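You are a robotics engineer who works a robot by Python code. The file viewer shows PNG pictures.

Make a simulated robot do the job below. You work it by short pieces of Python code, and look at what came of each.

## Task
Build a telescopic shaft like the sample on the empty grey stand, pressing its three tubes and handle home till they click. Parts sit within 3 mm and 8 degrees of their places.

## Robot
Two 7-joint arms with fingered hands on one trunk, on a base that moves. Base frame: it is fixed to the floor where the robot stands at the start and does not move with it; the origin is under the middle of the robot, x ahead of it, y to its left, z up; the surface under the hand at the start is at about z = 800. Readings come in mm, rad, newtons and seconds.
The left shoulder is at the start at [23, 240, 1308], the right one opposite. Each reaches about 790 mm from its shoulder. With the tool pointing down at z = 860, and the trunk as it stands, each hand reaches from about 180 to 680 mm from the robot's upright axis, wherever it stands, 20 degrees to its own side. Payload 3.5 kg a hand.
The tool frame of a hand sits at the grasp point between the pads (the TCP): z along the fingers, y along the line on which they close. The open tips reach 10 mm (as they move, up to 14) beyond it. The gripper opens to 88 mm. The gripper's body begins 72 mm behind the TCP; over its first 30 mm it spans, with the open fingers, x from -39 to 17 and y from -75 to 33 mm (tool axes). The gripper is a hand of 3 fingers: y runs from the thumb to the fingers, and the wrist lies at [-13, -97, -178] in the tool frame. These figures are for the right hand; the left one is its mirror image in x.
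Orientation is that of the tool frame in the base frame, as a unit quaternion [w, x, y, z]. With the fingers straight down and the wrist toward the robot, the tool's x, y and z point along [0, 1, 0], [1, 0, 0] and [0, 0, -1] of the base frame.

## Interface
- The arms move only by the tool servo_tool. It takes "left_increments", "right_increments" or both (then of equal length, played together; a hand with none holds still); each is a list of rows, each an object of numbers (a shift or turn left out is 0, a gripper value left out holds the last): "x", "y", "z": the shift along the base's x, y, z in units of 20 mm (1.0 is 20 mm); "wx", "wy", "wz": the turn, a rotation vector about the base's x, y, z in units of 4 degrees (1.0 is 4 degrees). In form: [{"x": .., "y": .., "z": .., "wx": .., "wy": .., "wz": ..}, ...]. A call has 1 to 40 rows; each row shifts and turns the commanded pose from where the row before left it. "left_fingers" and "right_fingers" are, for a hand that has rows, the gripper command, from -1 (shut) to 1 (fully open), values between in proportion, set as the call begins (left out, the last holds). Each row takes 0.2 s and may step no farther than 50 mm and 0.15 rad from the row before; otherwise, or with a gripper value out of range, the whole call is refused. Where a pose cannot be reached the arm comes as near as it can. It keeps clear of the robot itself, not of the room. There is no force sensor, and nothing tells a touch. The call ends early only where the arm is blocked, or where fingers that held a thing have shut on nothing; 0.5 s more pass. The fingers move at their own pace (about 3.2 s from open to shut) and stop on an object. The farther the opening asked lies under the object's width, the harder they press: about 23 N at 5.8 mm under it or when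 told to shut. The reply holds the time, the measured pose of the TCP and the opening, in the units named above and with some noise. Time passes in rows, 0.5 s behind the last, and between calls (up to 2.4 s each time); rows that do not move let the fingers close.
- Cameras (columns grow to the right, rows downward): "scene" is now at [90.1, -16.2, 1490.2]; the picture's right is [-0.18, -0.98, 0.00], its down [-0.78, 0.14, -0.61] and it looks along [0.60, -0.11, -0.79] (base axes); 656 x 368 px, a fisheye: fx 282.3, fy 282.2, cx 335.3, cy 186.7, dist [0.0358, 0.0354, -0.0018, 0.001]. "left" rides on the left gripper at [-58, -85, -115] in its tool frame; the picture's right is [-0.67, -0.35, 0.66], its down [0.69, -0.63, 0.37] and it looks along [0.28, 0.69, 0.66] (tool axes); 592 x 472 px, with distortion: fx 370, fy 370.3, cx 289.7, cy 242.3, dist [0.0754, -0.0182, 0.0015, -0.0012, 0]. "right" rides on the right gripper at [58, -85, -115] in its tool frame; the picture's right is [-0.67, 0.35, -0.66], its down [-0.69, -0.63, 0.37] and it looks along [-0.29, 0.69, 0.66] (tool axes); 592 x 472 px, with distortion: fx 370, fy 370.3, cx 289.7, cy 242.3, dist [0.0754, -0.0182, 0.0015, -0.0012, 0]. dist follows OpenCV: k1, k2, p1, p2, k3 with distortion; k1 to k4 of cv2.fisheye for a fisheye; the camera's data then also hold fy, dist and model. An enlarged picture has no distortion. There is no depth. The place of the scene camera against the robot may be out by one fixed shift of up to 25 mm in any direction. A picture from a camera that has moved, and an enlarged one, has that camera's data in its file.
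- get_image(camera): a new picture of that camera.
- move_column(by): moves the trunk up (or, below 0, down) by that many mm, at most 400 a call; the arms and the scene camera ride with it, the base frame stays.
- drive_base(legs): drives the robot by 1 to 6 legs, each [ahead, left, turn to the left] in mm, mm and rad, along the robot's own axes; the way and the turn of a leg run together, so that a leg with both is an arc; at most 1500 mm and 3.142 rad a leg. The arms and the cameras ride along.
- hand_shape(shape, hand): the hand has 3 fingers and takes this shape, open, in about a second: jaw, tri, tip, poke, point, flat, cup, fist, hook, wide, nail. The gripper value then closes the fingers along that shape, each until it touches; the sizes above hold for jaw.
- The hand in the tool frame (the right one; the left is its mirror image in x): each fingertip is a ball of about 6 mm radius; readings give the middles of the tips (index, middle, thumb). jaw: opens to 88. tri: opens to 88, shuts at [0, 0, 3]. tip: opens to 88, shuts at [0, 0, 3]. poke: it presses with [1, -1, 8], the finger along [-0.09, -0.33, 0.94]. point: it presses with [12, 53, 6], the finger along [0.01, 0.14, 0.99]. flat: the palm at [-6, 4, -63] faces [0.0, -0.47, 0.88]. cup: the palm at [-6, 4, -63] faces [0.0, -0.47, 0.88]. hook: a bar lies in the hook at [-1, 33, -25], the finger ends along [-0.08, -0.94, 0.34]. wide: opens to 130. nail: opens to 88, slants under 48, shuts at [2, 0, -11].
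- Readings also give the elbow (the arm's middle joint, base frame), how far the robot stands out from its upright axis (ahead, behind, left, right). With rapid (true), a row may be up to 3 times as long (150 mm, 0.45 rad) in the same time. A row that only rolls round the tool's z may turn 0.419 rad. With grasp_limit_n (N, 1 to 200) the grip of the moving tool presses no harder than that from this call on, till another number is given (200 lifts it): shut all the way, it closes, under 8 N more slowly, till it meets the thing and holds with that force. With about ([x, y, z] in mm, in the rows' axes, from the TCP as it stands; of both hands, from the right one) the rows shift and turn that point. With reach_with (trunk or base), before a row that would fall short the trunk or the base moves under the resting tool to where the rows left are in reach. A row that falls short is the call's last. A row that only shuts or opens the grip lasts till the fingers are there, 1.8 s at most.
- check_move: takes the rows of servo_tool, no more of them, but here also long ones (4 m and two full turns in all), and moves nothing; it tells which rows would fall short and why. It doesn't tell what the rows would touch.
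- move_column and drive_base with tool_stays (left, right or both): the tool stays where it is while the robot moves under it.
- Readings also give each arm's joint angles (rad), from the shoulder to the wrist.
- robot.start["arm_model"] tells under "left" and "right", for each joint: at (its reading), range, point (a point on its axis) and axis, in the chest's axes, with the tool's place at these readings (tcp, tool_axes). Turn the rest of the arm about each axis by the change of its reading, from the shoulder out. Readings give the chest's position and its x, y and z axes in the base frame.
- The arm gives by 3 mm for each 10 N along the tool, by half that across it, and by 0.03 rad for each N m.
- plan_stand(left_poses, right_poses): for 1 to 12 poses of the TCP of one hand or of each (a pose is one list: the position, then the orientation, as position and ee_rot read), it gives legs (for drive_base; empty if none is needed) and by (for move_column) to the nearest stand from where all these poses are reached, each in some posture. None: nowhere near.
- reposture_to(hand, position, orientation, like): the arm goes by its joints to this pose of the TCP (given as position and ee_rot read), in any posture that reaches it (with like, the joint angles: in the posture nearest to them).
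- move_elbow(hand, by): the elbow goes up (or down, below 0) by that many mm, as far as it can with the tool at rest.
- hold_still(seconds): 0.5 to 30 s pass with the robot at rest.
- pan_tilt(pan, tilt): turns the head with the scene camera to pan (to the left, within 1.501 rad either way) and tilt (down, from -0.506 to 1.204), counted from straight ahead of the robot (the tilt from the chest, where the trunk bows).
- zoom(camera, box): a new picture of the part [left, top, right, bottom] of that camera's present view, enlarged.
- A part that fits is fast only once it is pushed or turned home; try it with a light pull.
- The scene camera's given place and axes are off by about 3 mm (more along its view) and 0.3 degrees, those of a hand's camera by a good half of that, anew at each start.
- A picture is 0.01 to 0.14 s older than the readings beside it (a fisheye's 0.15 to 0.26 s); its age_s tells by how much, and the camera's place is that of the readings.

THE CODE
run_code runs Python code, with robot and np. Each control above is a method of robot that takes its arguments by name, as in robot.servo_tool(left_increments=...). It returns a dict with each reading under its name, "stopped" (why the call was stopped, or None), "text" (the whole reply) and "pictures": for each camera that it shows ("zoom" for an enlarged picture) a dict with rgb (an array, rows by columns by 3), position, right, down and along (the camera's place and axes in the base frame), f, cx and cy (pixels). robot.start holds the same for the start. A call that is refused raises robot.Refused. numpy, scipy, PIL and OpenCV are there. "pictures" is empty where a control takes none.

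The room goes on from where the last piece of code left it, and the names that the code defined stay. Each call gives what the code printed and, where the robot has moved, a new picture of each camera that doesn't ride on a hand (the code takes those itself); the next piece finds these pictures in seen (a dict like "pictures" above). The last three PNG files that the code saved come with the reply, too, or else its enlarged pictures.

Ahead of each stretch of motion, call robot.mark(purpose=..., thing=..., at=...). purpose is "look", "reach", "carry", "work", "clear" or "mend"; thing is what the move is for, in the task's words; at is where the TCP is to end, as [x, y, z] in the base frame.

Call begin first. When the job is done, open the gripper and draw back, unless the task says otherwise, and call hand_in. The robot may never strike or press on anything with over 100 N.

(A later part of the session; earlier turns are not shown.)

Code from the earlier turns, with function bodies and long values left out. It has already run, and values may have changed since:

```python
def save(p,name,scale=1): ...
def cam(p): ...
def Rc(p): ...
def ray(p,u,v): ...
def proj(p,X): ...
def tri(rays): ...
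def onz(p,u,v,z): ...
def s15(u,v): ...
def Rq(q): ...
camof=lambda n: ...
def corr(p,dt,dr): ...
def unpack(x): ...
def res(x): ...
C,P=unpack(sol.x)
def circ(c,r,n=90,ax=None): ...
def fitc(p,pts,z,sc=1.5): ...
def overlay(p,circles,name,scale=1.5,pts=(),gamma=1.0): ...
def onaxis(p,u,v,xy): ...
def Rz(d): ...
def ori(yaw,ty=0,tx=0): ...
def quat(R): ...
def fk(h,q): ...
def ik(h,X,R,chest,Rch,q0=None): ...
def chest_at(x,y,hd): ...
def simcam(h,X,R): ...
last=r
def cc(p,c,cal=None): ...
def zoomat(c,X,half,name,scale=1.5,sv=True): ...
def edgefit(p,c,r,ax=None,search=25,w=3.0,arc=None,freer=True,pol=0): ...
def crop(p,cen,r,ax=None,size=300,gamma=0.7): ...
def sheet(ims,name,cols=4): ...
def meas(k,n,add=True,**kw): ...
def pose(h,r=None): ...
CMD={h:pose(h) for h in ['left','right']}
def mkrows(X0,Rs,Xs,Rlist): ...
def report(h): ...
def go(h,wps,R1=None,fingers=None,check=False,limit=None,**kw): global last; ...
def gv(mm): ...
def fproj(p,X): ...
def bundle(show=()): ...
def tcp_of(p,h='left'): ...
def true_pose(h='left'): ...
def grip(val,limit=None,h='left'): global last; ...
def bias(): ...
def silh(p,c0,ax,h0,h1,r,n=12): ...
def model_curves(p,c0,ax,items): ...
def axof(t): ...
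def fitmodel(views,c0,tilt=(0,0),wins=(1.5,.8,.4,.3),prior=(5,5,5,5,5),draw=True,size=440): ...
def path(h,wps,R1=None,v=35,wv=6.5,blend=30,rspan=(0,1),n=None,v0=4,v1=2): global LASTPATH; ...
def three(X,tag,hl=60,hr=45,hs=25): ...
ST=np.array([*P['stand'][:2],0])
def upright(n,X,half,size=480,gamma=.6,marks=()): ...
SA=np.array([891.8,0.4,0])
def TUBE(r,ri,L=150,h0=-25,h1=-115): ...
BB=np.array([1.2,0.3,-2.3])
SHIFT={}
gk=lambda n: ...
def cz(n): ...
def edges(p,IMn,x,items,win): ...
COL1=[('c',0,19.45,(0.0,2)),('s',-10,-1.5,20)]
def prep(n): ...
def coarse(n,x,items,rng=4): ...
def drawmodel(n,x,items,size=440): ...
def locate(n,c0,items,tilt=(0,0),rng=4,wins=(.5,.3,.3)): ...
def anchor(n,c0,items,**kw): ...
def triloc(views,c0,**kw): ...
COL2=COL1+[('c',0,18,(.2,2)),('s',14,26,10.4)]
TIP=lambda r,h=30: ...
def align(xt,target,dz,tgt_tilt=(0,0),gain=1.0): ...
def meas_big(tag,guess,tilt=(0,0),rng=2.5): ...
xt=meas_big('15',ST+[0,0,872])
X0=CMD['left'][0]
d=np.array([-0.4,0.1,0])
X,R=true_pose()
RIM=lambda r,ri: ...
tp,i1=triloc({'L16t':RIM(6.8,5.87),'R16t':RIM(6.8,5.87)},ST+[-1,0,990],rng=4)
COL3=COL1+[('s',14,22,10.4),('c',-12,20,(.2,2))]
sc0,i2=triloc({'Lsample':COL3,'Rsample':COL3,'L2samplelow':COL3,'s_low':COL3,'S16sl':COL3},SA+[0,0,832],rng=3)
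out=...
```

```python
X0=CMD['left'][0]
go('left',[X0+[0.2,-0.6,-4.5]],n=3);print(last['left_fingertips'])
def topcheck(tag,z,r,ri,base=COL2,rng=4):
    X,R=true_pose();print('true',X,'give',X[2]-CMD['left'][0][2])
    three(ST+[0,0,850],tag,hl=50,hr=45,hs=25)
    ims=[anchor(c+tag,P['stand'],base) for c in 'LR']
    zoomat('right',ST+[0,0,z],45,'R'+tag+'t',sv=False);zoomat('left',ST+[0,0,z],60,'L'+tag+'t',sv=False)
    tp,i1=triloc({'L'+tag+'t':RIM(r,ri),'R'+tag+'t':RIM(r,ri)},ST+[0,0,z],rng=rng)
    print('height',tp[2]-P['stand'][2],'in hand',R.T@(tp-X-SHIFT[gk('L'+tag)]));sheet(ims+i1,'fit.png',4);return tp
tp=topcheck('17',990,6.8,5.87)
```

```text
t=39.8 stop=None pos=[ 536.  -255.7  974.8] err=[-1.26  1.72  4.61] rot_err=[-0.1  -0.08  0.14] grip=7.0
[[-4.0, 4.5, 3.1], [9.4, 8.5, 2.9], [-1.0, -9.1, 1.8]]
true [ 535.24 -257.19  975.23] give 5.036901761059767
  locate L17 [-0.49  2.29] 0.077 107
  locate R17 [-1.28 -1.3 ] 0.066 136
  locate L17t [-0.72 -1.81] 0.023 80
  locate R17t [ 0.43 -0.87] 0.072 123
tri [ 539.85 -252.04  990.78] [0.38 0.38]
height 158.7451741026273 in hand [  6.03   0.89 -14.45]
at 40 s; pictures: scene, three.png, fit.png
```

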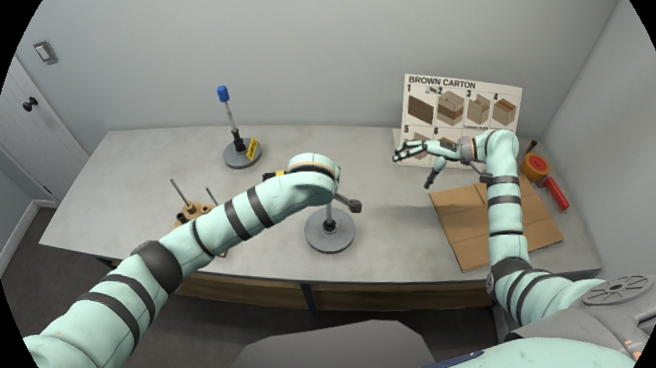

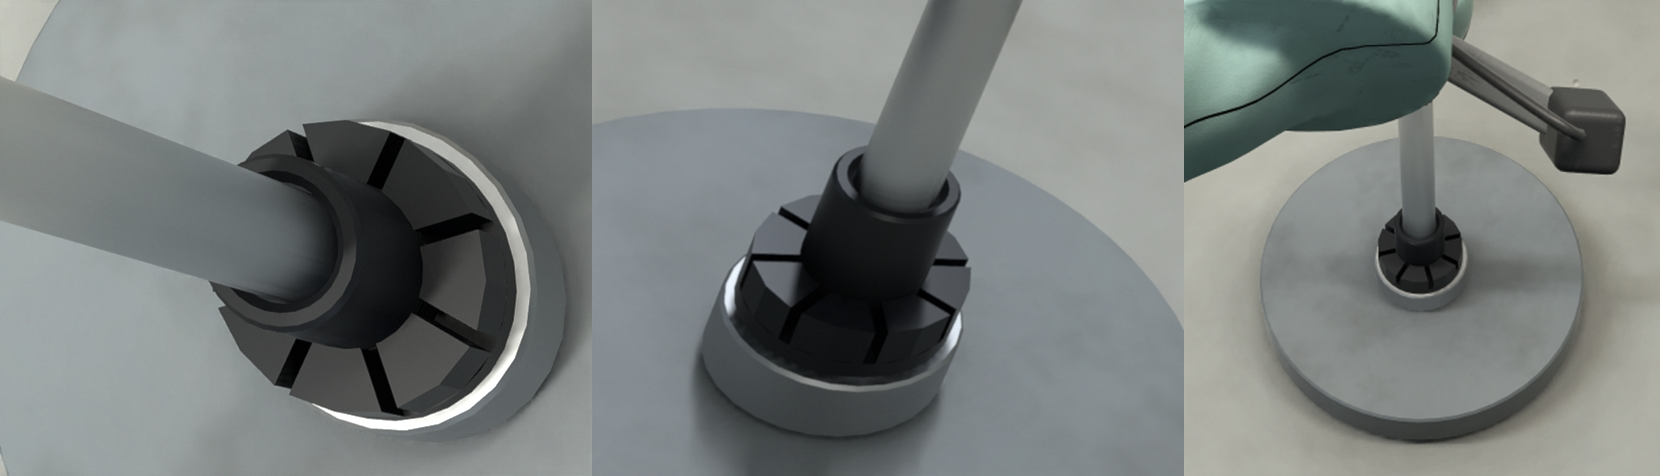

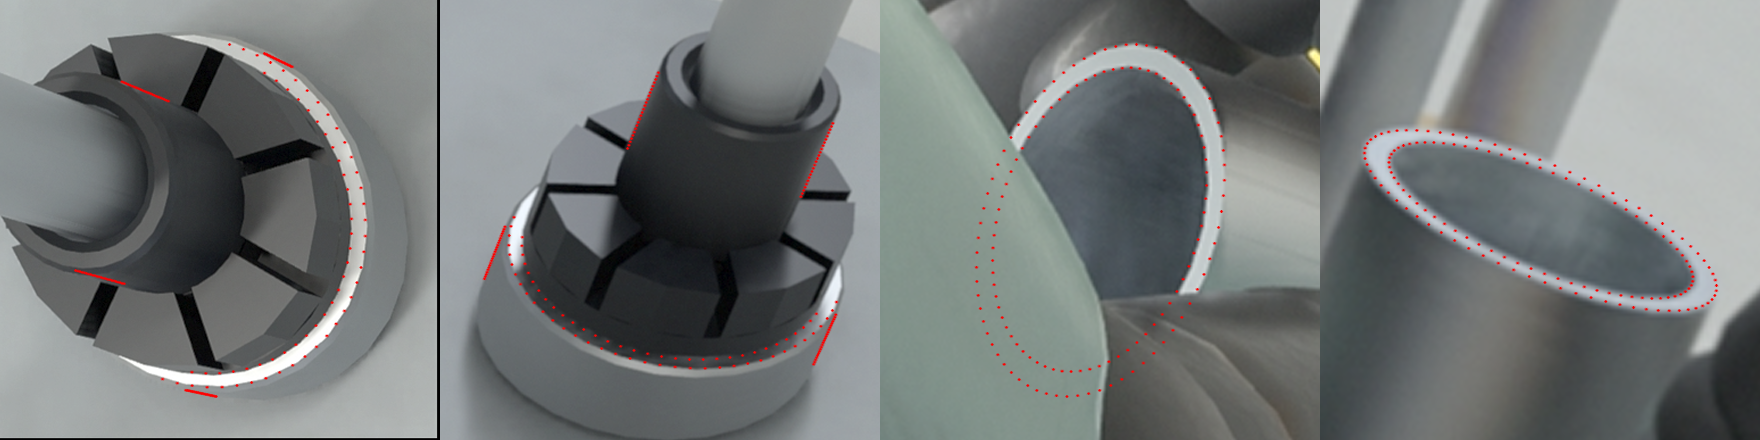

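```python
X0=CMD['left'][0]
robot.mark(purpose='work',thing='thick tube',at=(pose('left')[0]+[0,0,4]).round(1).tolist())
go('left',[X0+[0,-0.6,6.5]],n=3);print(last['left_fingertips'])
X,R=true_pose();print(X)
three(ST+[0,0,850],'18',hl=50,hr=45,hs=25);zoomat('right',ST+[0,0,990],45,'R18t',sv=False)
SHIFT[gk('R18')]=SHIFT[gk('R17')]
sheet([upright('R17',ST+[0,0,848],28),upright('R18',ST+[0,0,848],28),upright('R17t',ST+[0,0,985],28),upright('R18t',ST+[0,0,985],28)],'cmp.png',2)
```

```text
t=40.7 stop=None pos=[ 536.9 -255.4  978.3] err=[-0.36  2.62  1.61] rot_err=[-0.07  0.08  0.24] grip=6.2
[[-5.2, 4.7, 2.9], [9.4, 8.5, 2.9], [-1.0, -9.1, 1.8]]
[ 536.   -255.43  979.22]
at 41 s; pictures: scene, three.png, cmp.png
```

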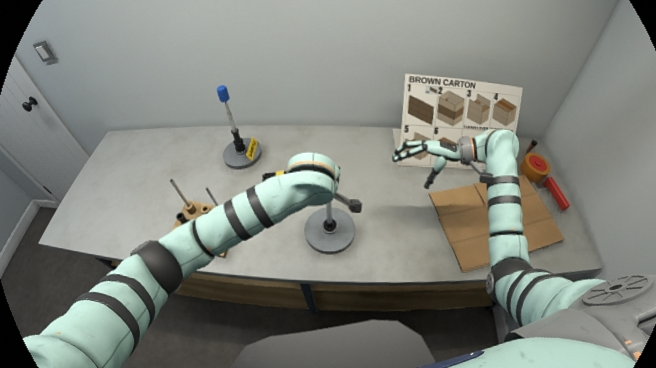

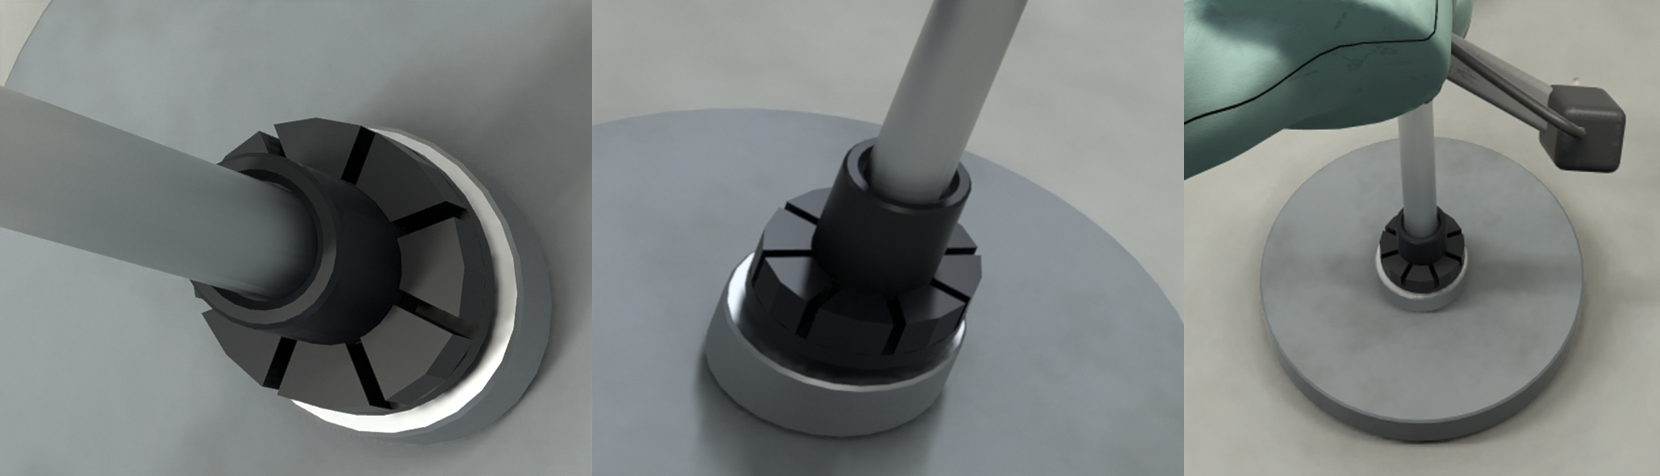

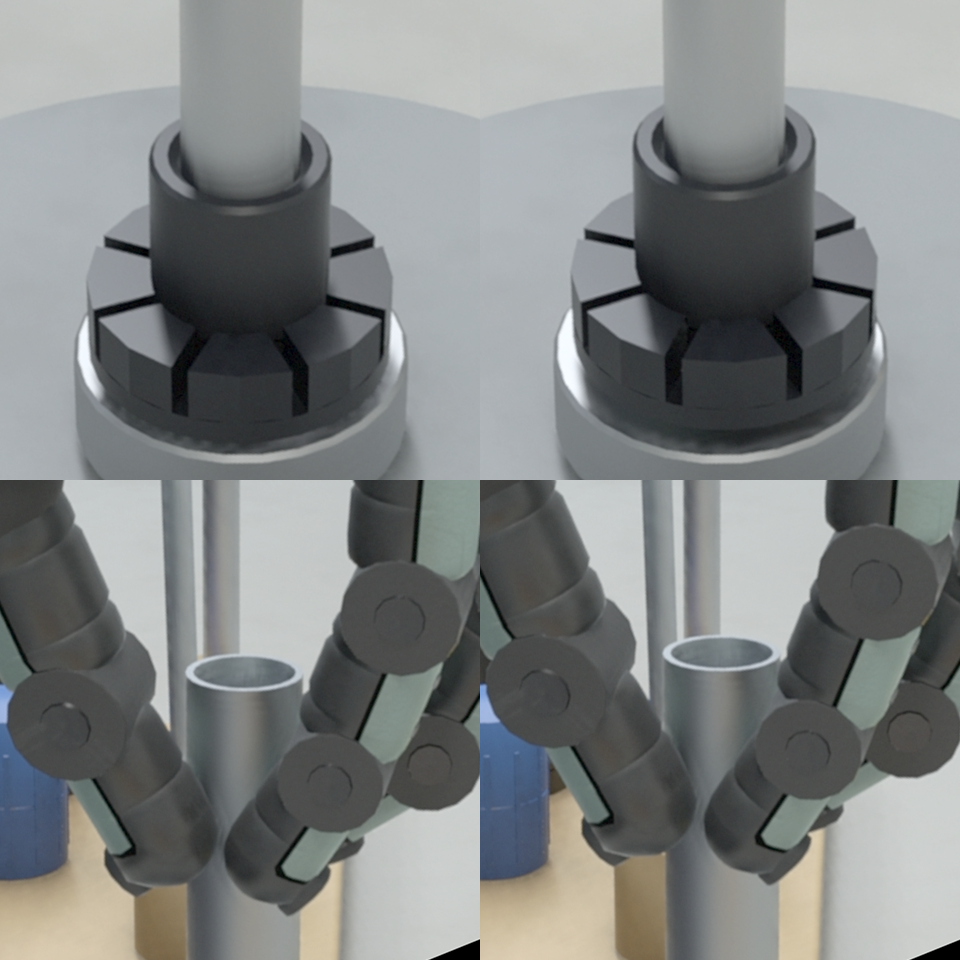

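```python
X0=CMD['left'][0]
go('left',[X0+[0,0,-3.2]],n=1)
robot.mark(purpose='clear',thing='thick tube',at=pose('left')[0].round(1).tolist())
grip(gv(26))
RRn=ori(20,-30);GP=np.array([2.4,0,3.])
Xg=np.array([*P['runner'][:2],857.])-RRn@GP
X0=CMD['left'][0]
wps=[X0+[0,0,52],Xg+BB+[-10,0,150],Xg+BB+[0,0,32]]
kw=dict(blend=[(26,50),(90,100)],v0=8,v1=3,v=40,rspan=(.1,.85))
go('left',wps,RRn,check=True,**kw)
print(np.array(LASTPATH[0]).round())
```

```text
t=41.2 stop=None pos=[ 536.6 -256.7  974.8] err=[-0.66  1.32  1.31] rot_err=[-0.07  0.08  0.24] grip=6.2
t=42.5 stop=None pos=[ 536.5 -256.5  974.6] err=[-0.76  1.52  1.11] rot_err=[-0.07  0.08  0.24] grip=26.8
[[-5.6, 17.9, 2.7], [10.6, 19.2, 2.7], [0.2, -19.5, 1.9]]
20 every row is in reach
left fingertips at the last pose, as now bent (base frame): [[632.0, 163.0, 893.0], [628.0, 176.0, 885.0], [595.0, 155.0, 891.0]]
[[ 537. -258.  983.]
 [ 537. -258.  999.]
 [ 539. -245. 1019.]
 [ 544. -214. 1024.]
 [ 550. -177. 1022.]
 [ 556. -139. 1021.]
 [ 562. -101. 1019.]
 [ 568.  -63. 1018.]
 [ 574.  -25. 1016.]
 [ 580.   13. 1015.]
 [ 586.   51. 1013.]
 [ 592.   89. 1010.]
 [ 598.  125.  998.]
 [ 604.  148.  974.]
 [ 608.  158.  948.]
 [ 610.  162.  926.]
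 [ 612.  162.  910.]
 [ 613.  162.  900.]
 [ 613.  162.  894.]
 [ 613.  162.  890.]]
at 43 s; pictures: scene
```

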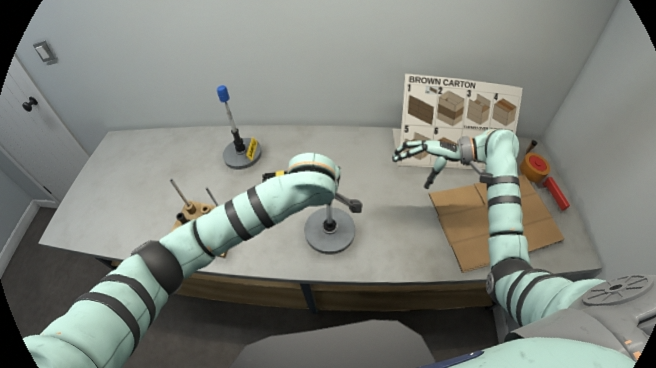

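```python
def handpts(op):
    e=(op-38)/2
    ch_=[[(-4.7,25+e,3.3),(-6,31+e,-7),(-8,38+e*.7,-26),(-11,25,-62),(-5,-20,-95)],[(8.8,25+e,3.4),(10,33+e,-6),(11,42+e*.7,-27),(12,27,-64)],[(0,-25-e,2),(0,-33-e,-14),(0,-40-e*.6,-42),(0,-35,-75)]]
    return np.concatenate([np.linspace(c[i],c[i+1],5) for c in ch_ for i in range(len(c)-1)])
def clearance(op,cyls,extra=None):
    Xs,Rl=LASTPATH;Xs=[CMD['left'][0]]+list(Xs);Rl=[CMD['left'][1]]+list(Rl);H=handpts(op) if extra is None else np.r_[handpts(op),extra];out={}
    for k,(c,r) in cyls.items():
        best=1e9
        for i in range(len(Xs)-1):
            for t in np.linspace(0,1,8):
                W=(1-t)*(Xs[i]+H@Rl[i].T)+t*(Xs[i+1]+H@Rl[i+1].T)
                d=np.hypot(np.maximum(np.linalg.norm(W[:,:2]-c[:2],axis=1)-r,0),np.maximum(W[:,2]-c[2],0))-8;best=min(best,d.min())
        out[k]=round(float(best),1)
    return out
wps=[X0+[0,0,58],Xg+BB+[-25,0,150],Xg+BB+[0,0,32]]
go('left',wps,RRn,check=True,**kw)
cl=clearance(38,dict(mid=(P['mid'],5.2),thin=(P['thin'],3.7),shaft=(ST+[0,0,991],6.8)));print(cl)
assert min(cl.values())>6
robot.mark(purpose='reach',thing='black runner sleeve',at=Xg.round(1).tolist())
go('left',wps,RRn,fingers=gv(38),**kw);print(last['left_fingertips'],last['left_joint angles'])
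```

```text
20 every row is in reach
left fingertips at the last pose, as now bent (base frame): [[632.0, 163.0, 893.0], [628.0, 176.0, 885.0], [595.0, 155.0, 891.0]]
{'mid': 14.6, 'thin': 36.2, 'shaft': 10.2}
t=47.4 stop=None pos=[613.4 163.7 892.1] err=[0.02 1.4  1.6 ] rot_err=[-0.14  0.09 -0.05] grip=38.7
[[-5.2, 25.2, 3.3], [9.3, 25.0, 3.1], [-0.1, -26.4, 2.1]] [0.314, 0.798, -0.391, 1.328, 1.121, -0.696, 0.841]
at 47 s; pictures: scene
```

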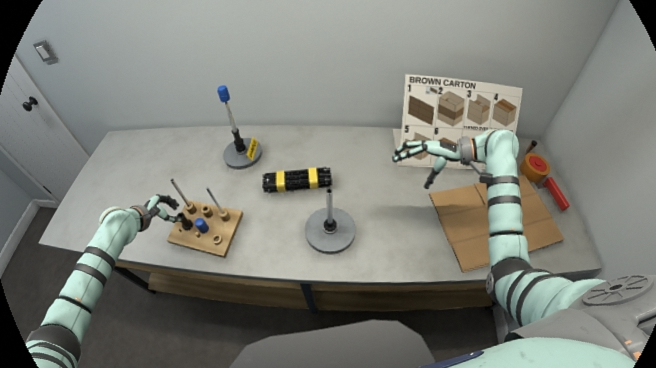

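```python
def free_top(tag,z,r,ri,rng=4):
    zoomat('right',ST+[0,0,845],45,'R'+tag+'a',sv=False);zoomat('scene',ST+[0,0,845],25,'S'+tag+'a',sv=False)
    ims=[anchor(c+tag+'a',P['stand'],COL2) for c in 'RS']
    zoomat('right',ST+[0,0,z],40,'R'+tag+'t',sv=False);zoomat('scene',ST+[0,0,z],25,'S'+tag+'t',sv=False)
    tp,i1=triloc({'R'+tag+'t':RIM(r,ri),'S'+tag+'t':RIM(r,ri)},ST+[0,0,z],rng=rng);print('height',tp[2]-P['stand'][2]);sheet(ims+i1,'fit.png',4);return tp
BIGTOP=free_top('19',990,6.8,5.87)
X,R=true_pose();print(X,Xg)
three(P['runner']+[0,0,-5],'19',hl=75);im=meas('runner','L19',add=False);sheet([im],'sheet.png',1)
```

```text
locate R19a [-0.85 -1.61] 0.032 94
  locate S19a [ 0.14 -0.76] 0.063 56
  locate R19t [ 0.49 -0.29] 0.041 120
  locate S19t [0.27 0.09] 0.088 92
tri [ 538.97 -253.4   990.15] [0.33 0.33]
height 158.1103400682
[611.87 162.95 893.12] [612.18 162.   860.8 ]
runner L19 [610.57 162.31 875.87] 12.38 0.022
at 47 s; pictures: fit.png, three.png, sheet.png
```

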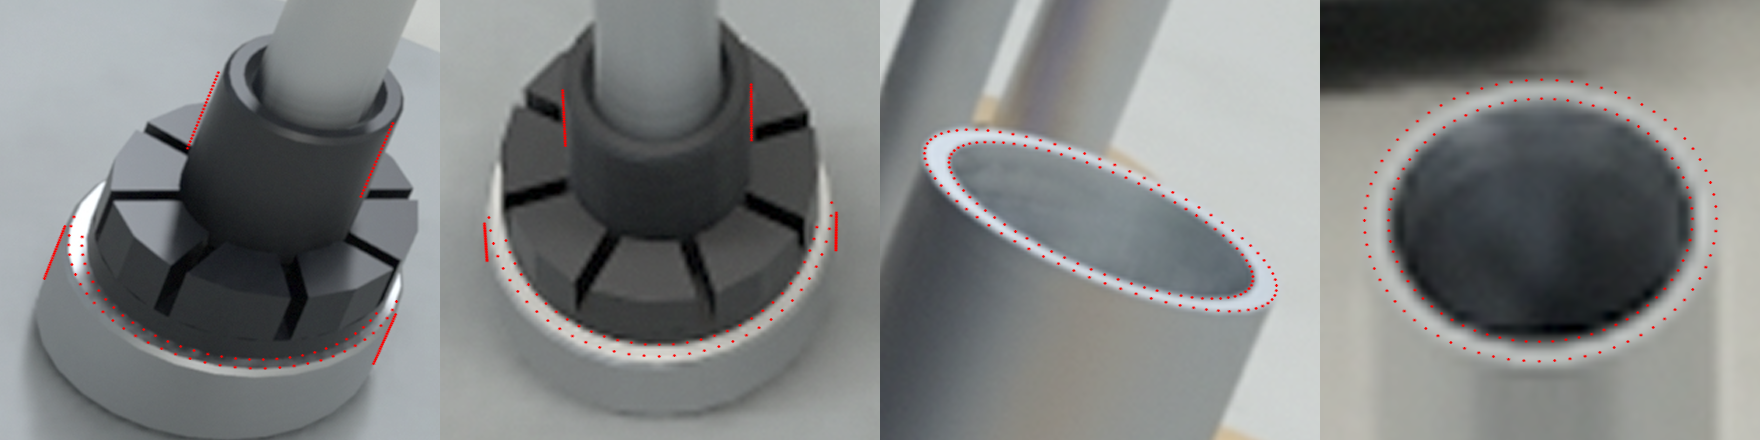

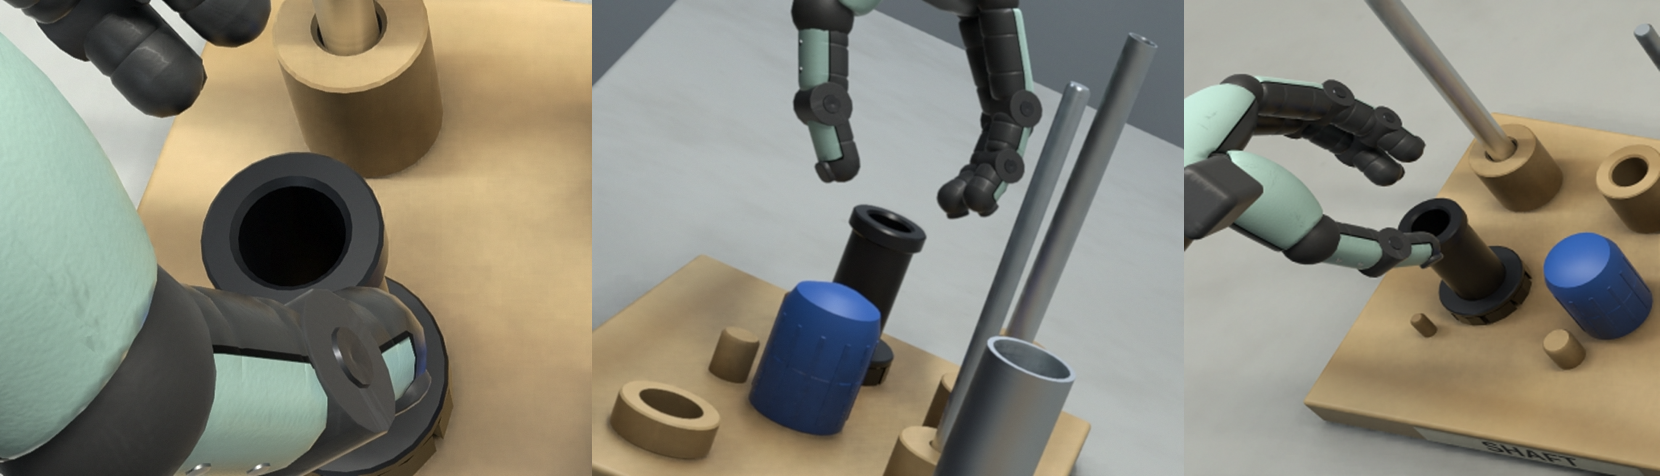

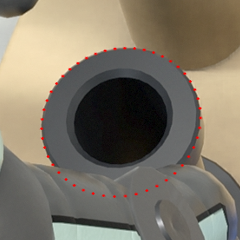

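```python
X0=CMD['left'][0]
go('left',[X0+[-0.5,-0.9,-32]],v=9,v0=5,v1=2)
X,R=true_pose();print(X)
zoomat('left',P['runner'],75,'L20',sv=False)
cen=edgefit(cz('L20'),P['runner']-[0,0,1.5],7.3,pol=1,w=2,search=50)[0];off=(cen-(X+R@GP));print(off)
if np.linalg.norm(off[:2])<1.8: grip(gv(10),limit=10)
three(P['runner']+[0,0,-18],'21',hl=85,hr=40)
```

```text
t=49.0 stop=None pos=[612.6 161.6 859.5] err=[-0.28  0.2   1.  ] rot_err=[-0.14  0.09 -0.05] grip=38.7
[611.36 161.6  859.32]
[-0.63  0.29 18.85]
t=50.3 stop=None pos=[612.7 161.8 859.8] err=[-0.18  0.4   1.3 ] rot_err=[-0.14  0.09 -0.05] grip=17.3
[[-5.4, 13.0, 3.8], [8.6, 14.6, 3.8], [0.2, -14.4, 1.7]]
at 50 s; pictures: scene, three.png
```

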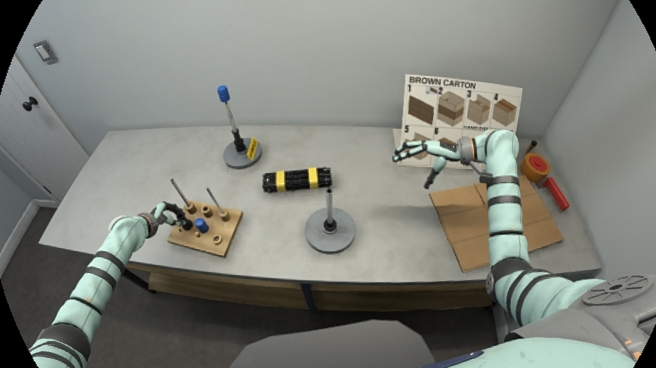

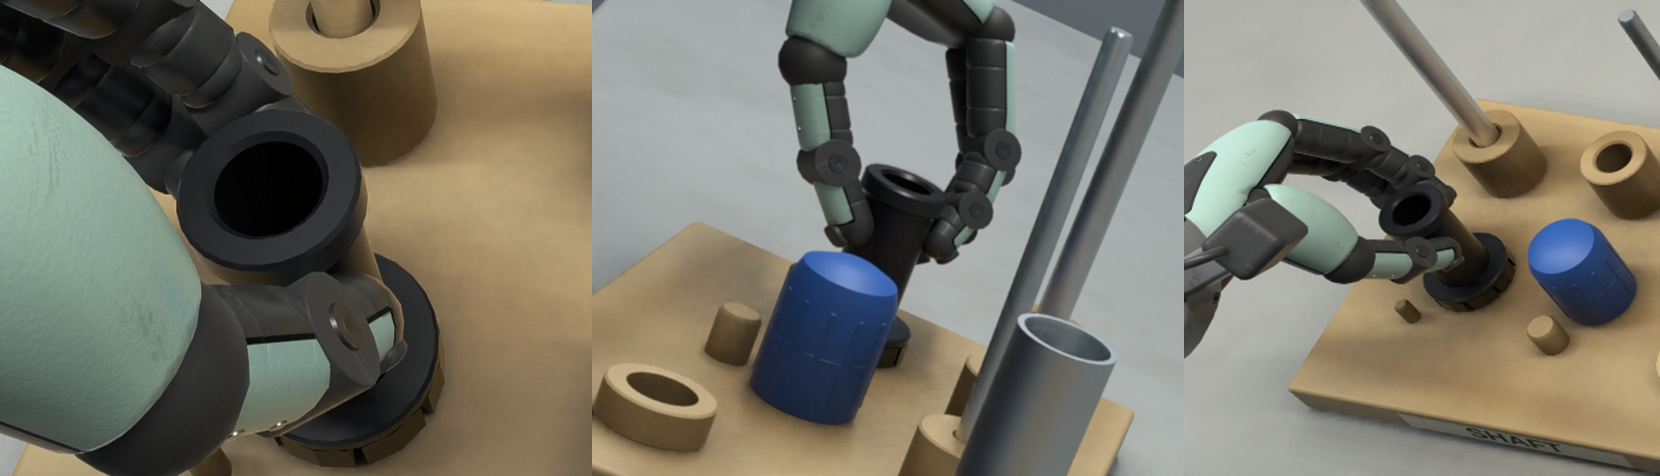

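```python
BS=np.array([0.7,-1.3,-2.3])
RRs=ori(3,-30)
Xh=np.r_[BIGTOP[:2],1035.3]-RRs@GP+BS
X0=CMD['left'][0]
wps=[X0+[0,0,75],[565,90,1025],Xh+[0,0,18],Xh]
kw=dict(blend=[(52,60),(60,90),(70,17)],v0=4,v1=2,v=36,rspan=(.2,.85))
go('left',wps,RRs,check=True,**kw)
ex=np.array([RRn.T@np.array([10*np.cos(a),10*np.sin(a),-36]) for a in np.arange(8)*np.pi/4])
cl=clearance(18,dict(mid=(P['mid'],5.2),thin=(P['thin'],3.7),handle=(P['handle']+[0,0,3],15)),ex);print(cl,np.array(LASTPATH[0]).round())
rows=path('left',wps,RRs,**kw)[0];print(robot.check_move(left_increments=rows+[{'z':-1.4}]*5)['text'])
assert min(cl.values())>8
robot.mark(purpose='carry',thing='black runner sleeve',at=(Xh-BS-[0,0,139]).round(1).tolist())
go('left',wps,RRs,**kw);print(last['left_fingertips'],last['left_joint angles'])
```

```text
22 every row is in reach
left fingertips at the last pose, as now bent (base frame): [[552.0, -260.0, 1039.0], [553.0, -248.0, 1032.0], [525.0, -256.0, 1037.0]]
{'mid': 20.5, 'thin': 35.8, 'handle': 22.4} [[ 613.  161.  864.]
 [ 613.  161.  872.]
 [ 613.  161.  886.]
 [ 611.  159.  908.]
 [ 605.  150.  939.]
 [ 594.  134.  968.]
 [ 581.  112.  994.]
 [ 571.   84. 1012.]
 [ 564.   51. 1024.]
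 [ 560.   16. 1031.]
 [ 557.  -19. 1034.]
 [ 554.  -54. 1037.]
 [ 552.  -90. 1041.]
 [ 549. -125. 1044.]
 [ 547. -161. 1047.]
 [ 544. -192. 1049.]
 [ 542. -218. 1050.]
 [ 541. -236. 1049.]
 [ 540. -247. 1047.]
 [ 540. -253. 1043.]
 [ 540. -255. 1039.]
 [ 540. -255. 1037.]]
every row is in reach
left fingertips at the last pose, as now bent (base frame): [[552.0, -260.0, 899.0], [553.0, -248.0, 892.0], [525.0, -256.0, 897.0]]
t=55.7 stop=None pos=[ 540.2 -254.5 1039.2] err=[0.5  0.77 2.4 ] rot_err=[-0.18 -0.01  0.11] grip=15.6
[[-5.4, 13.0, 3.8], [9.0, 13.6, 2.7], [0.2, -14.4, 1.7]] [0.682, 0.246, -0.775, 1.817, 0.735, -1.581, 1.81]
at 56 s; pictures: scene
```

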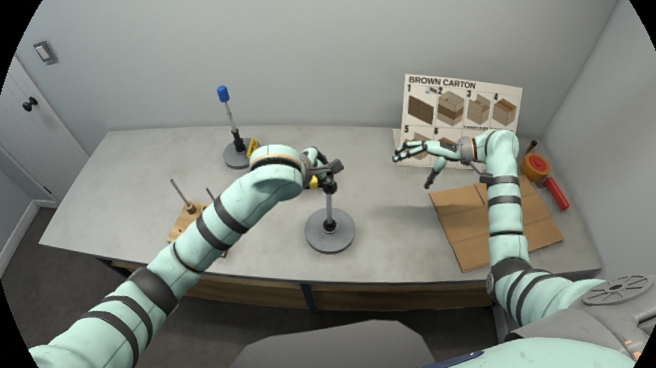

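```python
X,R=true_pose();print(X)
three(ST+[0,0,1020],'22',hl=90,hr=60,hs=30)
# the runner's shape, from the pictures of it on the board
RUN=[('c',-0.6,12.5,(-2,0)),('c',-1.3,7.3,(-2,.2)),('s',-42,-7,10.5),('c',-46,17,(-.4,.3)),('c',-56,17,(.1,2))]
x=fitmodel({'Lrunner':RUN,'parts_front':RUN,'S2runner':RUN},P['runner'],prior=(5,5,5,.02,.02),size=560)
```

```text
[ 539.52 -252.99 1039.42]
fit [613.   162.65 875.36  -0.    -0.  ] med 0.129 [154, 59, 155]
at 56 s; pictures: three.png, fit.png
```

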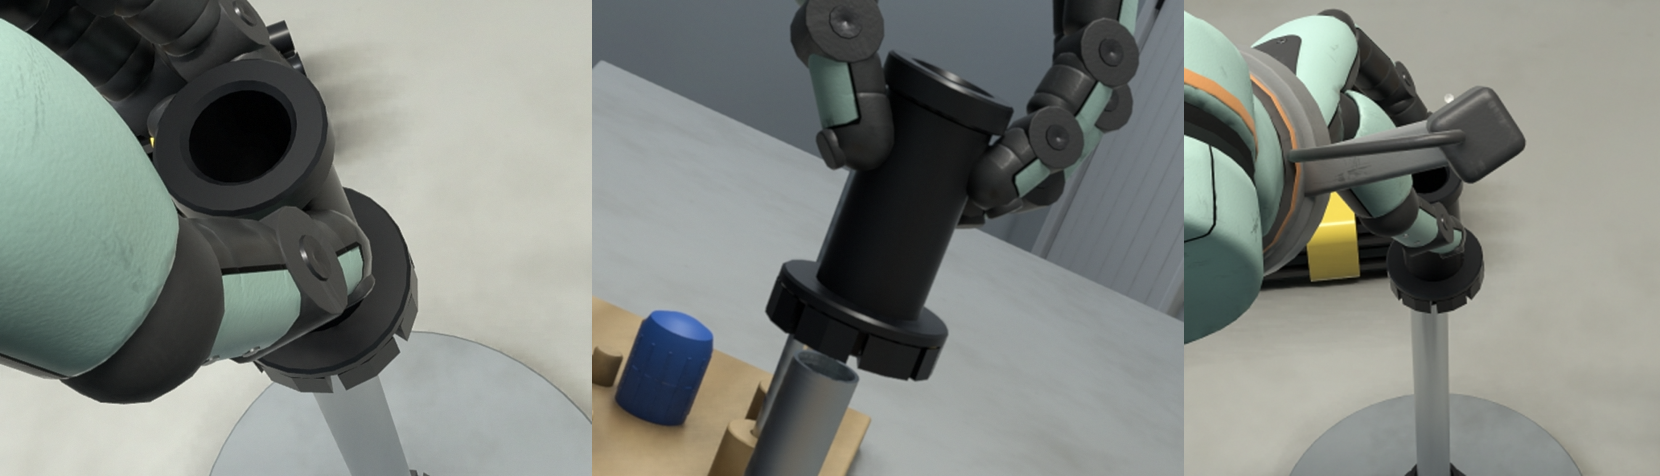

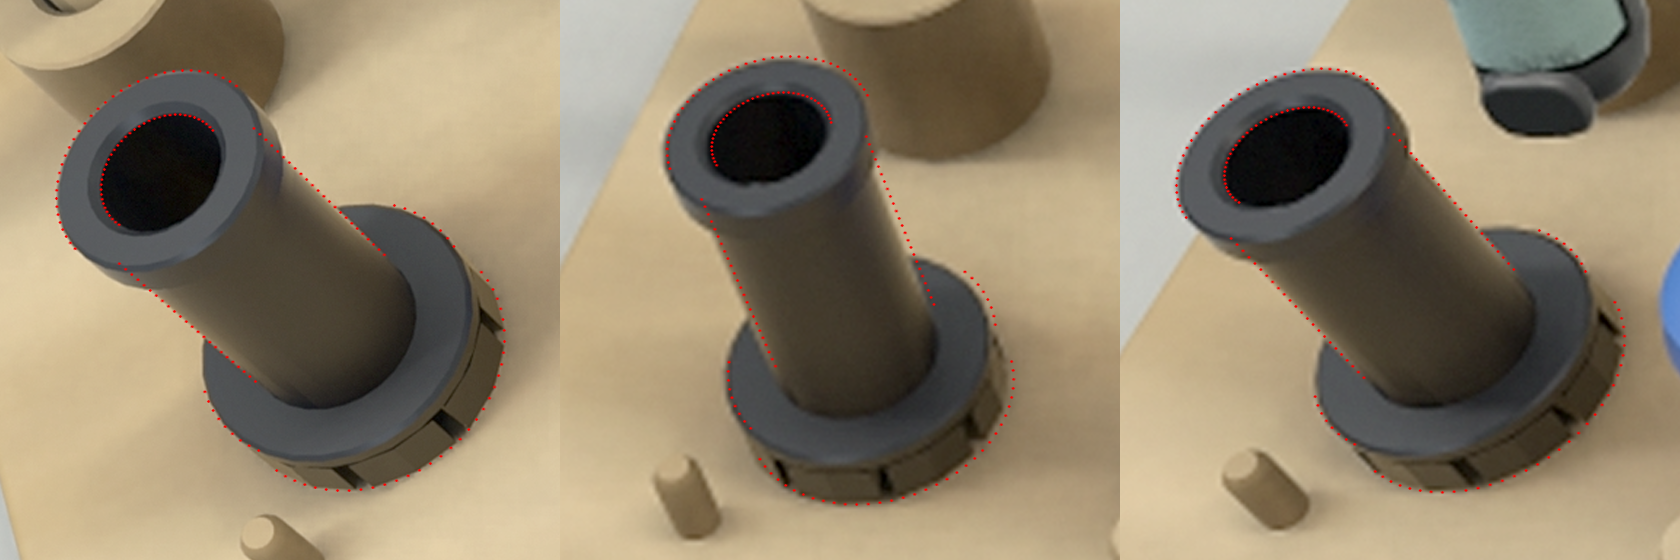

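```python
# origin at the runner's lower face
RUNB=[('c',55.4,12.5,(-2,0)),('c',54.7,7.3,(-2,.2)),('s',13,45,10.4),('c',9.6,17,(-.5,.3)),('c',0,16.9,(.1,2)),('s',2,8,17)]
def meas_run(tag,guess,tilt=(0,0)):
    three(guess+[0,0,22],tag,hl=90,hr=60,hs=30)
    for c,h in [('left',45),('right',45),('scene',25)]: zoomat(c,ST+[0,0,845],h,c[0].upper()+tag+'a',sv=False)
    ims=[anchor('L'+tag+'a',P['stand'],COL2),anchor('R'+tag,BIGTOP,RIM(6.8,5.87)+[('s',-25,-2,6.8)]),anchor('S'+tag+'a',P['stand'],COL2)]
    for c in 'LS': locate(c+tag,BIGTOP,[('s',-70,-35,6.8)],rng=1.5)
    tp,i2=triloc({c+tag:RUNB for c in 'LRS'},guess,tilt=tilt,rng=4)
    sheet(ims+i2,'fit0.png',3)
    x=fitmodel({c+tag:RUNB for c in 'LR'},tp,tilt,wins=(1.5,1,.6,.4,.3),draw=False)
    return x,fitmodel({c+tag:RUNB for c in 'LRS'},x[:3],x[3:],wins=(1.5,1,.6,.4,.3),size=560)
x2,xr=meas_run('22',BIGTOP+[0,0,9]);print(x2[:3]-BIGTOP,xr[:3]-BIGTOP)
```

```text
locate L22a [-1.42 -1.12] 0.062 106
  locate R22 [-0.91  0.01] 0.077 123
  locate S22a [ 0.36 -0.74] 0.116 78
  locate L22 [-0.08  2.17] 0.012 48
  locate S22 [-0.32 -2.61] 0.049 48
  locate L22 [1.6  1.15] 0.078 78
  locate R22 [1.92 1.85] 0.059 91
  locate S22 [2.33 0.25] 0.132 102
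tri [ 539.51 -255.5   997.43] [1.02 0.83 0.36]
fit [ 540.9  -255.44  997.59   -1.54    2.24] med 0.06 [72, 109]
fit [ 540.75 -256.07  997.66   -2.18    3.63] med 0.089 [40, 82, 95]
[ 1.93 -2.04  7.44] [ 1.78 -2.67  7.51]
at 56 s; pictures: three.png, fit0.png, fit.png
```

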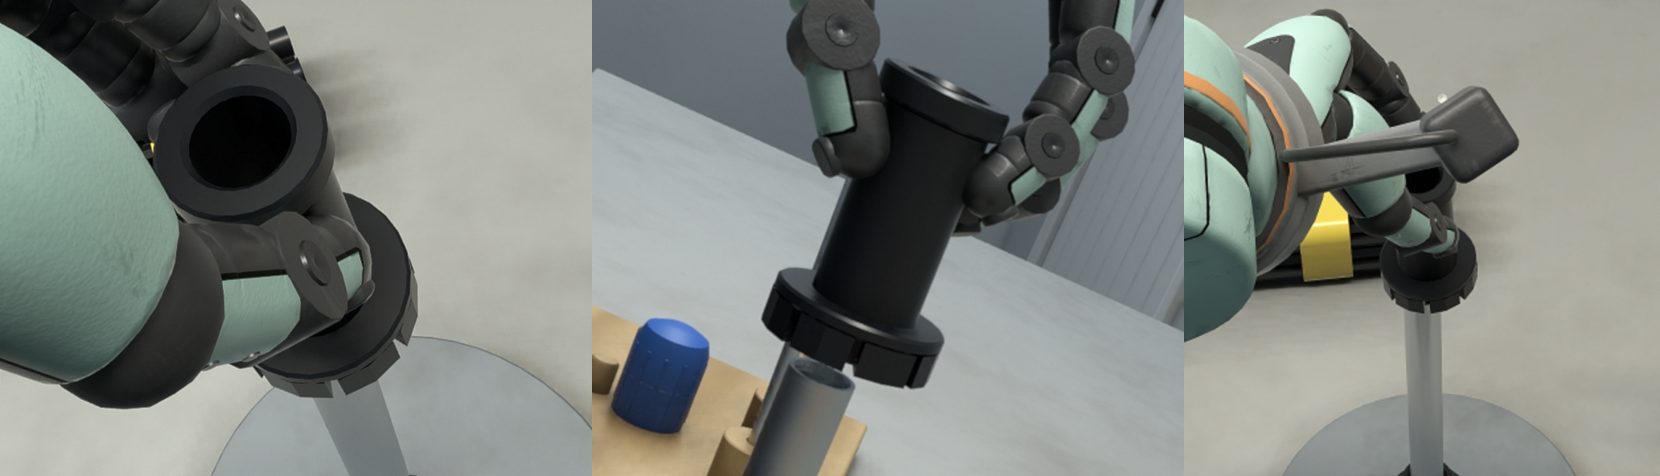

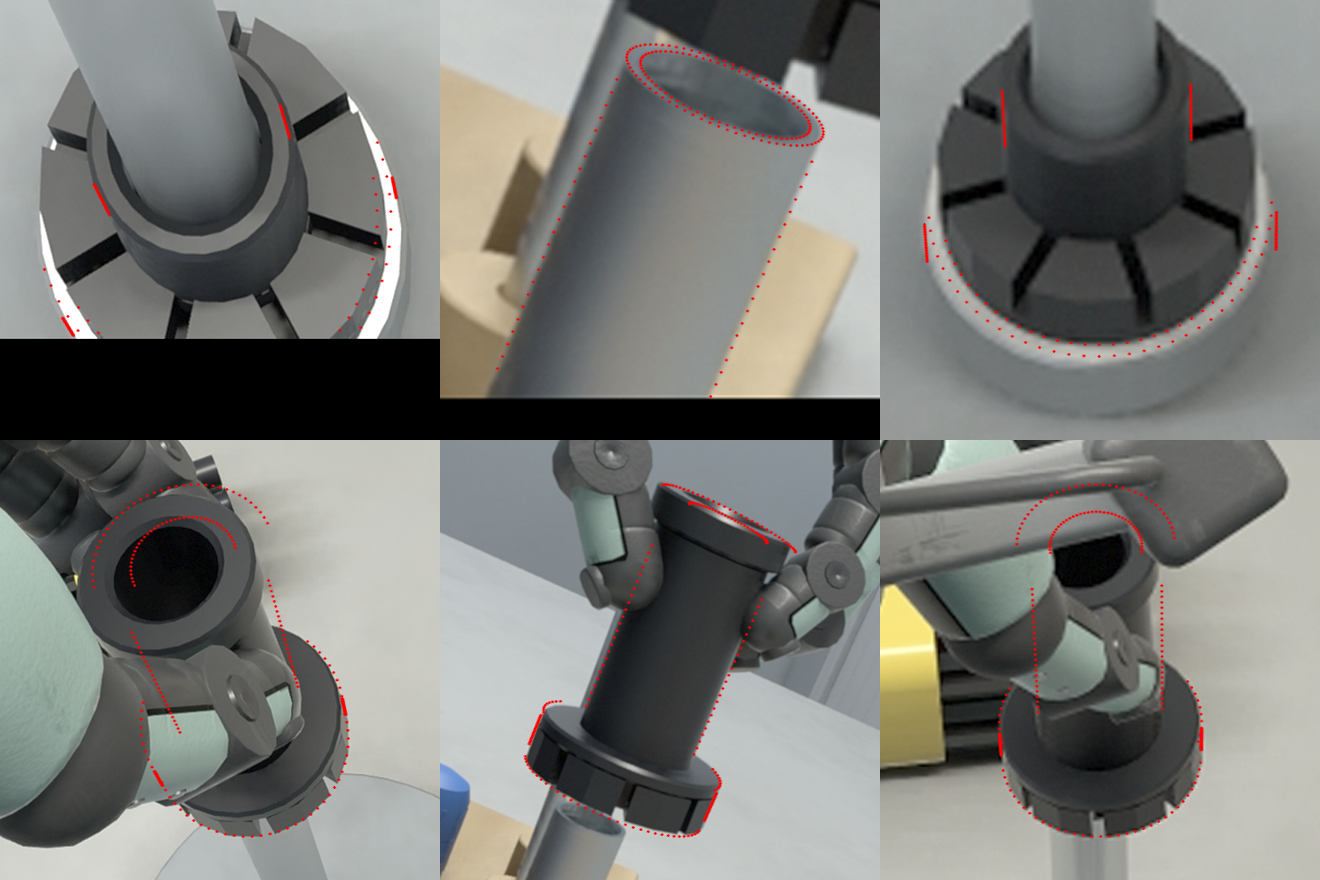

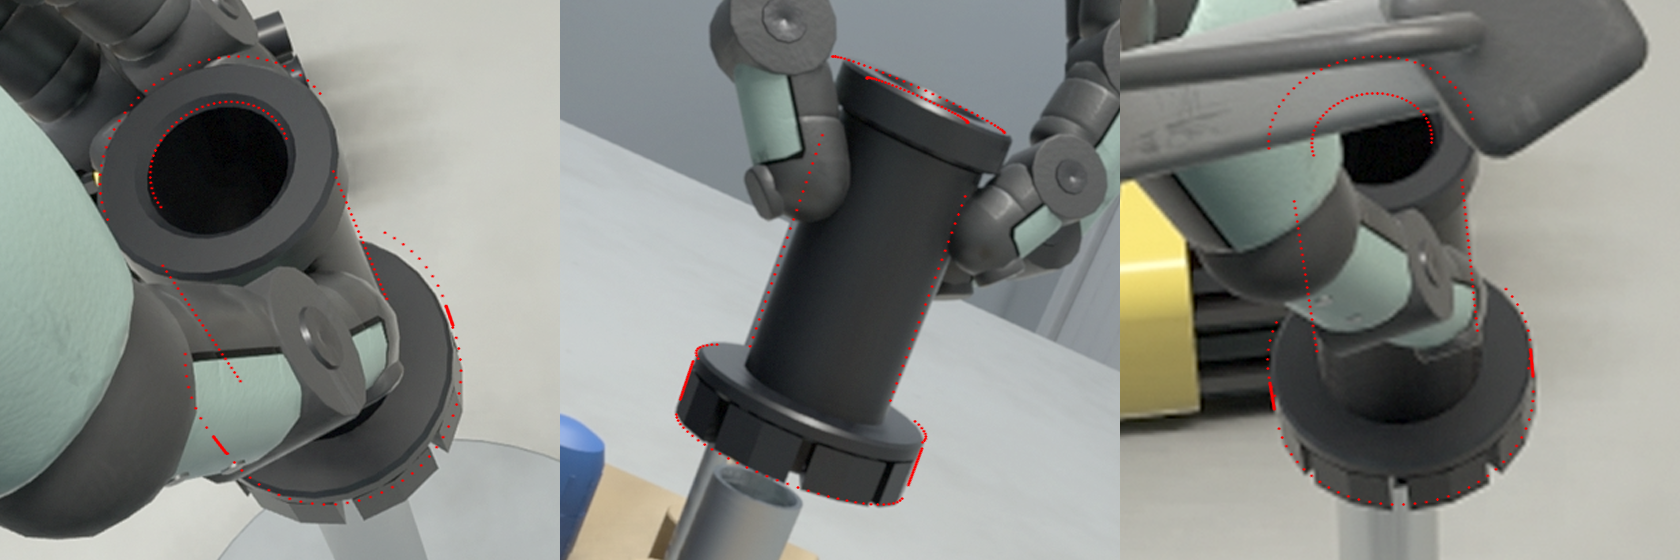

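```python
RT={'L':[('c',-1.3,7.3,(-2,.6)),('c',-0.6,12.5,(-2,.2)),('c',0,8.7)],'R':[('s',-4.5,-1,12.5),('c',-0.3,12.3,(-2,0))],'S':[('c',-1.3,7.3,(-.2,2))]}
RB=[('c',9.4,17,(-.6,.4)),('c',0,16.7,(.1,2)),('s',1,8,16.8)]
def run_ends(tag,top,bot,tilt):
    t,i1=triloc({c+tag:RT[c] for c in 'LRS'},top,tilt=tilt,rng=2.5)
    b,i2=triloc({c+tag:RB+([('s',12,35,10.0)] if c=='R' else [('s',11,16,10.0)] if c=='S' else []) for c in 'LRS'},bot,tilt=tilt,rng=2.5)
    sheet(i1+i2,'fit.png',3);a=t-b;x=np.r_[b,np.degrees(np.arctan(a[:2]/a[2]))];print(x,'len',np.linalg.norm(a),'off',b-BIGTOP);return x
xr=run_ends('22',np.array([539,-253,1053.]),np.array([540.2,-255.5,997.5]),(-1,2.5))
```

```text
locate L22 [-0.78  0.36] 0.059 105
  locate R22 [ 0.8  -0.28] 0.029 45
  locate S22 [ 0.3  -0.43] 0.062 24
tri [ 539.38 -252.85 1052.98] [0.9  0.55 0.53]
  locate L22 [-0.06  1.82] 0.101 67
  locate R22 [ 0.37 -0.15] 0.056 109
  locate S22 [0.61 0.51] 0.082 77
tri [ 539.49 -255.79  997.34] [1.18 1.05 0.25]
[ 539.49 -255.79  997.34   -0.11    3.02] len 55.71181871794719 off [ 0.52 -2.39  7.2 ]
at 56 s; pictures: fit.png
```

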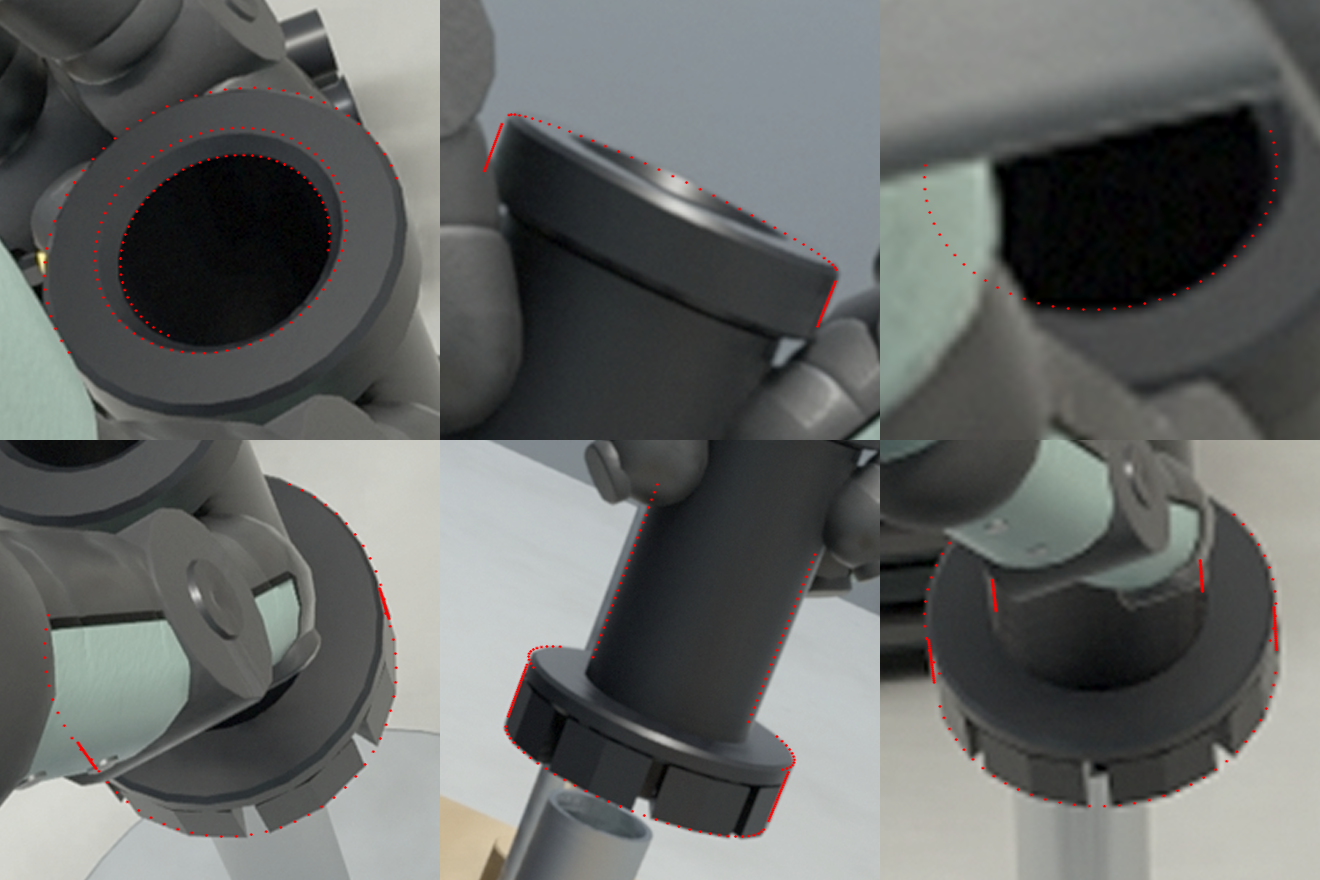

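```python
xr=np.array([540.4,-255.9,997.5,-0.5,3.1])
Xn,Rn=align(xr,BIGTOP,-3.5);print(Xn-CMD['left'][0])
go('left',[Xn],Rn,n=3);print(last['left_fingertips'])
```

```text
[-1.07  0.23 -3.4 ]
t=56.8 stop=None pos=[ 537.9 -254.9 1035.6] err=[-0.73  0.14  2.2 ] rot_err=[ 0.31 -0.01  0.08] grip=15.6
[[-5.4, 13.0, 3.8], [9.0, 13.6, 2.7], [-1.1, -13.4, 1.5]]
at 57 s; pictures: scene
```

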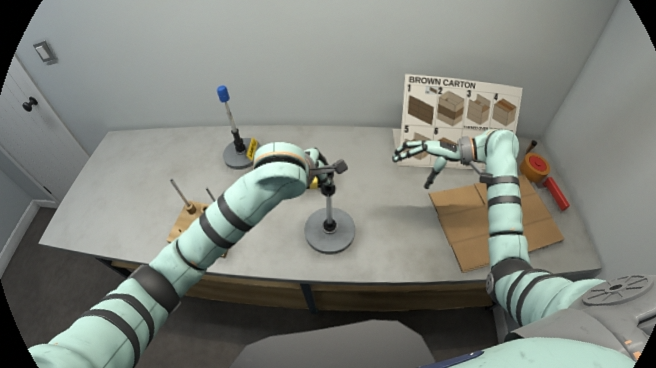

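```python
def lat(n,c0,items,tilt=(0,0),rng=2.5):
    c,im=locate(n,c0,items,tilt=tilt,rng=rng);p=cz(n);a=np.array(c0)-p['position'];e1=np.cross(a,[0,0,1.]);e1/=np.linalg.norm(e1)
    return e1[:2],float(e1@(c-np.array(c0))),c,im
def latsolve(res,c0,w=None):
    A=np.array([r[0] for r in res]);b=np.array([r[1] for r in res]);w=np.ones(len(b)) if w is None else np.array(w)
    d=np.linalg.lstsq(A*w[:,None],b*w,rcond=None)[0];print('   lateral resid',A@d-b);return np.array(c0)[:2]+d
def meas_run(tag,bot,tilt=(0,0)):
    three(bot+[0,0,20],tag,hl=90,hr=60,hs=30)
    for c,h in [('left',45),('scene',25)]: zoomat(c,ST+[0,0,845],h,c[0].upper()+tag+'a',sv=False)
    anchor('R'+tag,BIGTOP,RIM(6.8,5.87)+[('s',-25,-2,6.8)],rng=2.5);anchor('S'+tag+'a',P['stand'],COL2)
    for c in 'LS':
        e,s,_,_=lat(c+tag,BIGTOP-[0,0,50],[('s',-18,15,6.8)]);SHIFT[gk(c+tag)]=SHIFT.get(gk(c+tag),np.zeros(3))-np.r_[e*s,0]
    top=bot+axof(tilt)*56
    rt=[lat(c+tag,top,RT[c],tilt) for c in 'LRS']
    rb=[lat(c+tag,bot,RB+([('s',12,35,10.4)] if c=='R' else [('s',11,16,10.4)] if c=='S' else []),tilt) for c in 'LRS']
    t=latsolve(rt,top,(1,1,.6));b=latsolve(rb,bot,(1,1,.6));z=onaxis(cz('R'+tag),*proj(cz('R'+tag),rb[1][2])[0],b)[2]
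    sheet([r[3] for r in rt+rb],'fit.png',3)
    x=np.r_[b,z,np.degrees((t-b)/56)];print(x,'off',x[:3]-BIGTOP);return x
xr=meas_run('23',BIGTOP+[0,0,3])
```

```text
locate R23 [-0.86  0.01] 0.11 92
  locate S23a [ 0.07 -0.82] 0.092 54
  locate L23 [0.32 1.3 ] 0.006 40
  locate S23 [ 0.06 -3.6 ] 0.033 48
  locate L23 [ 0.26 -0.68] 0.105 98
  locate R23 [ 1.2  -1.25] 0.083 63
  locate S23 [ 1.   -1.83] 0.086 26
  locate L23 [-1.4   2.11] 0.059 71
  locate R23 [-1.96 -0.78] 0.085 64
  locate S23 [-1.34  1.01] 0.099 109
   lateral resid [ 0.27 -0.06 -0.7 ]
   lateral resid [-0.08  0.02  0.22]
[ 537.36 -252.04  993.71    2.72   -1.85] off [-1.61  1.36  3.56]
at 57 s; pictures: three.png, fit.png
```

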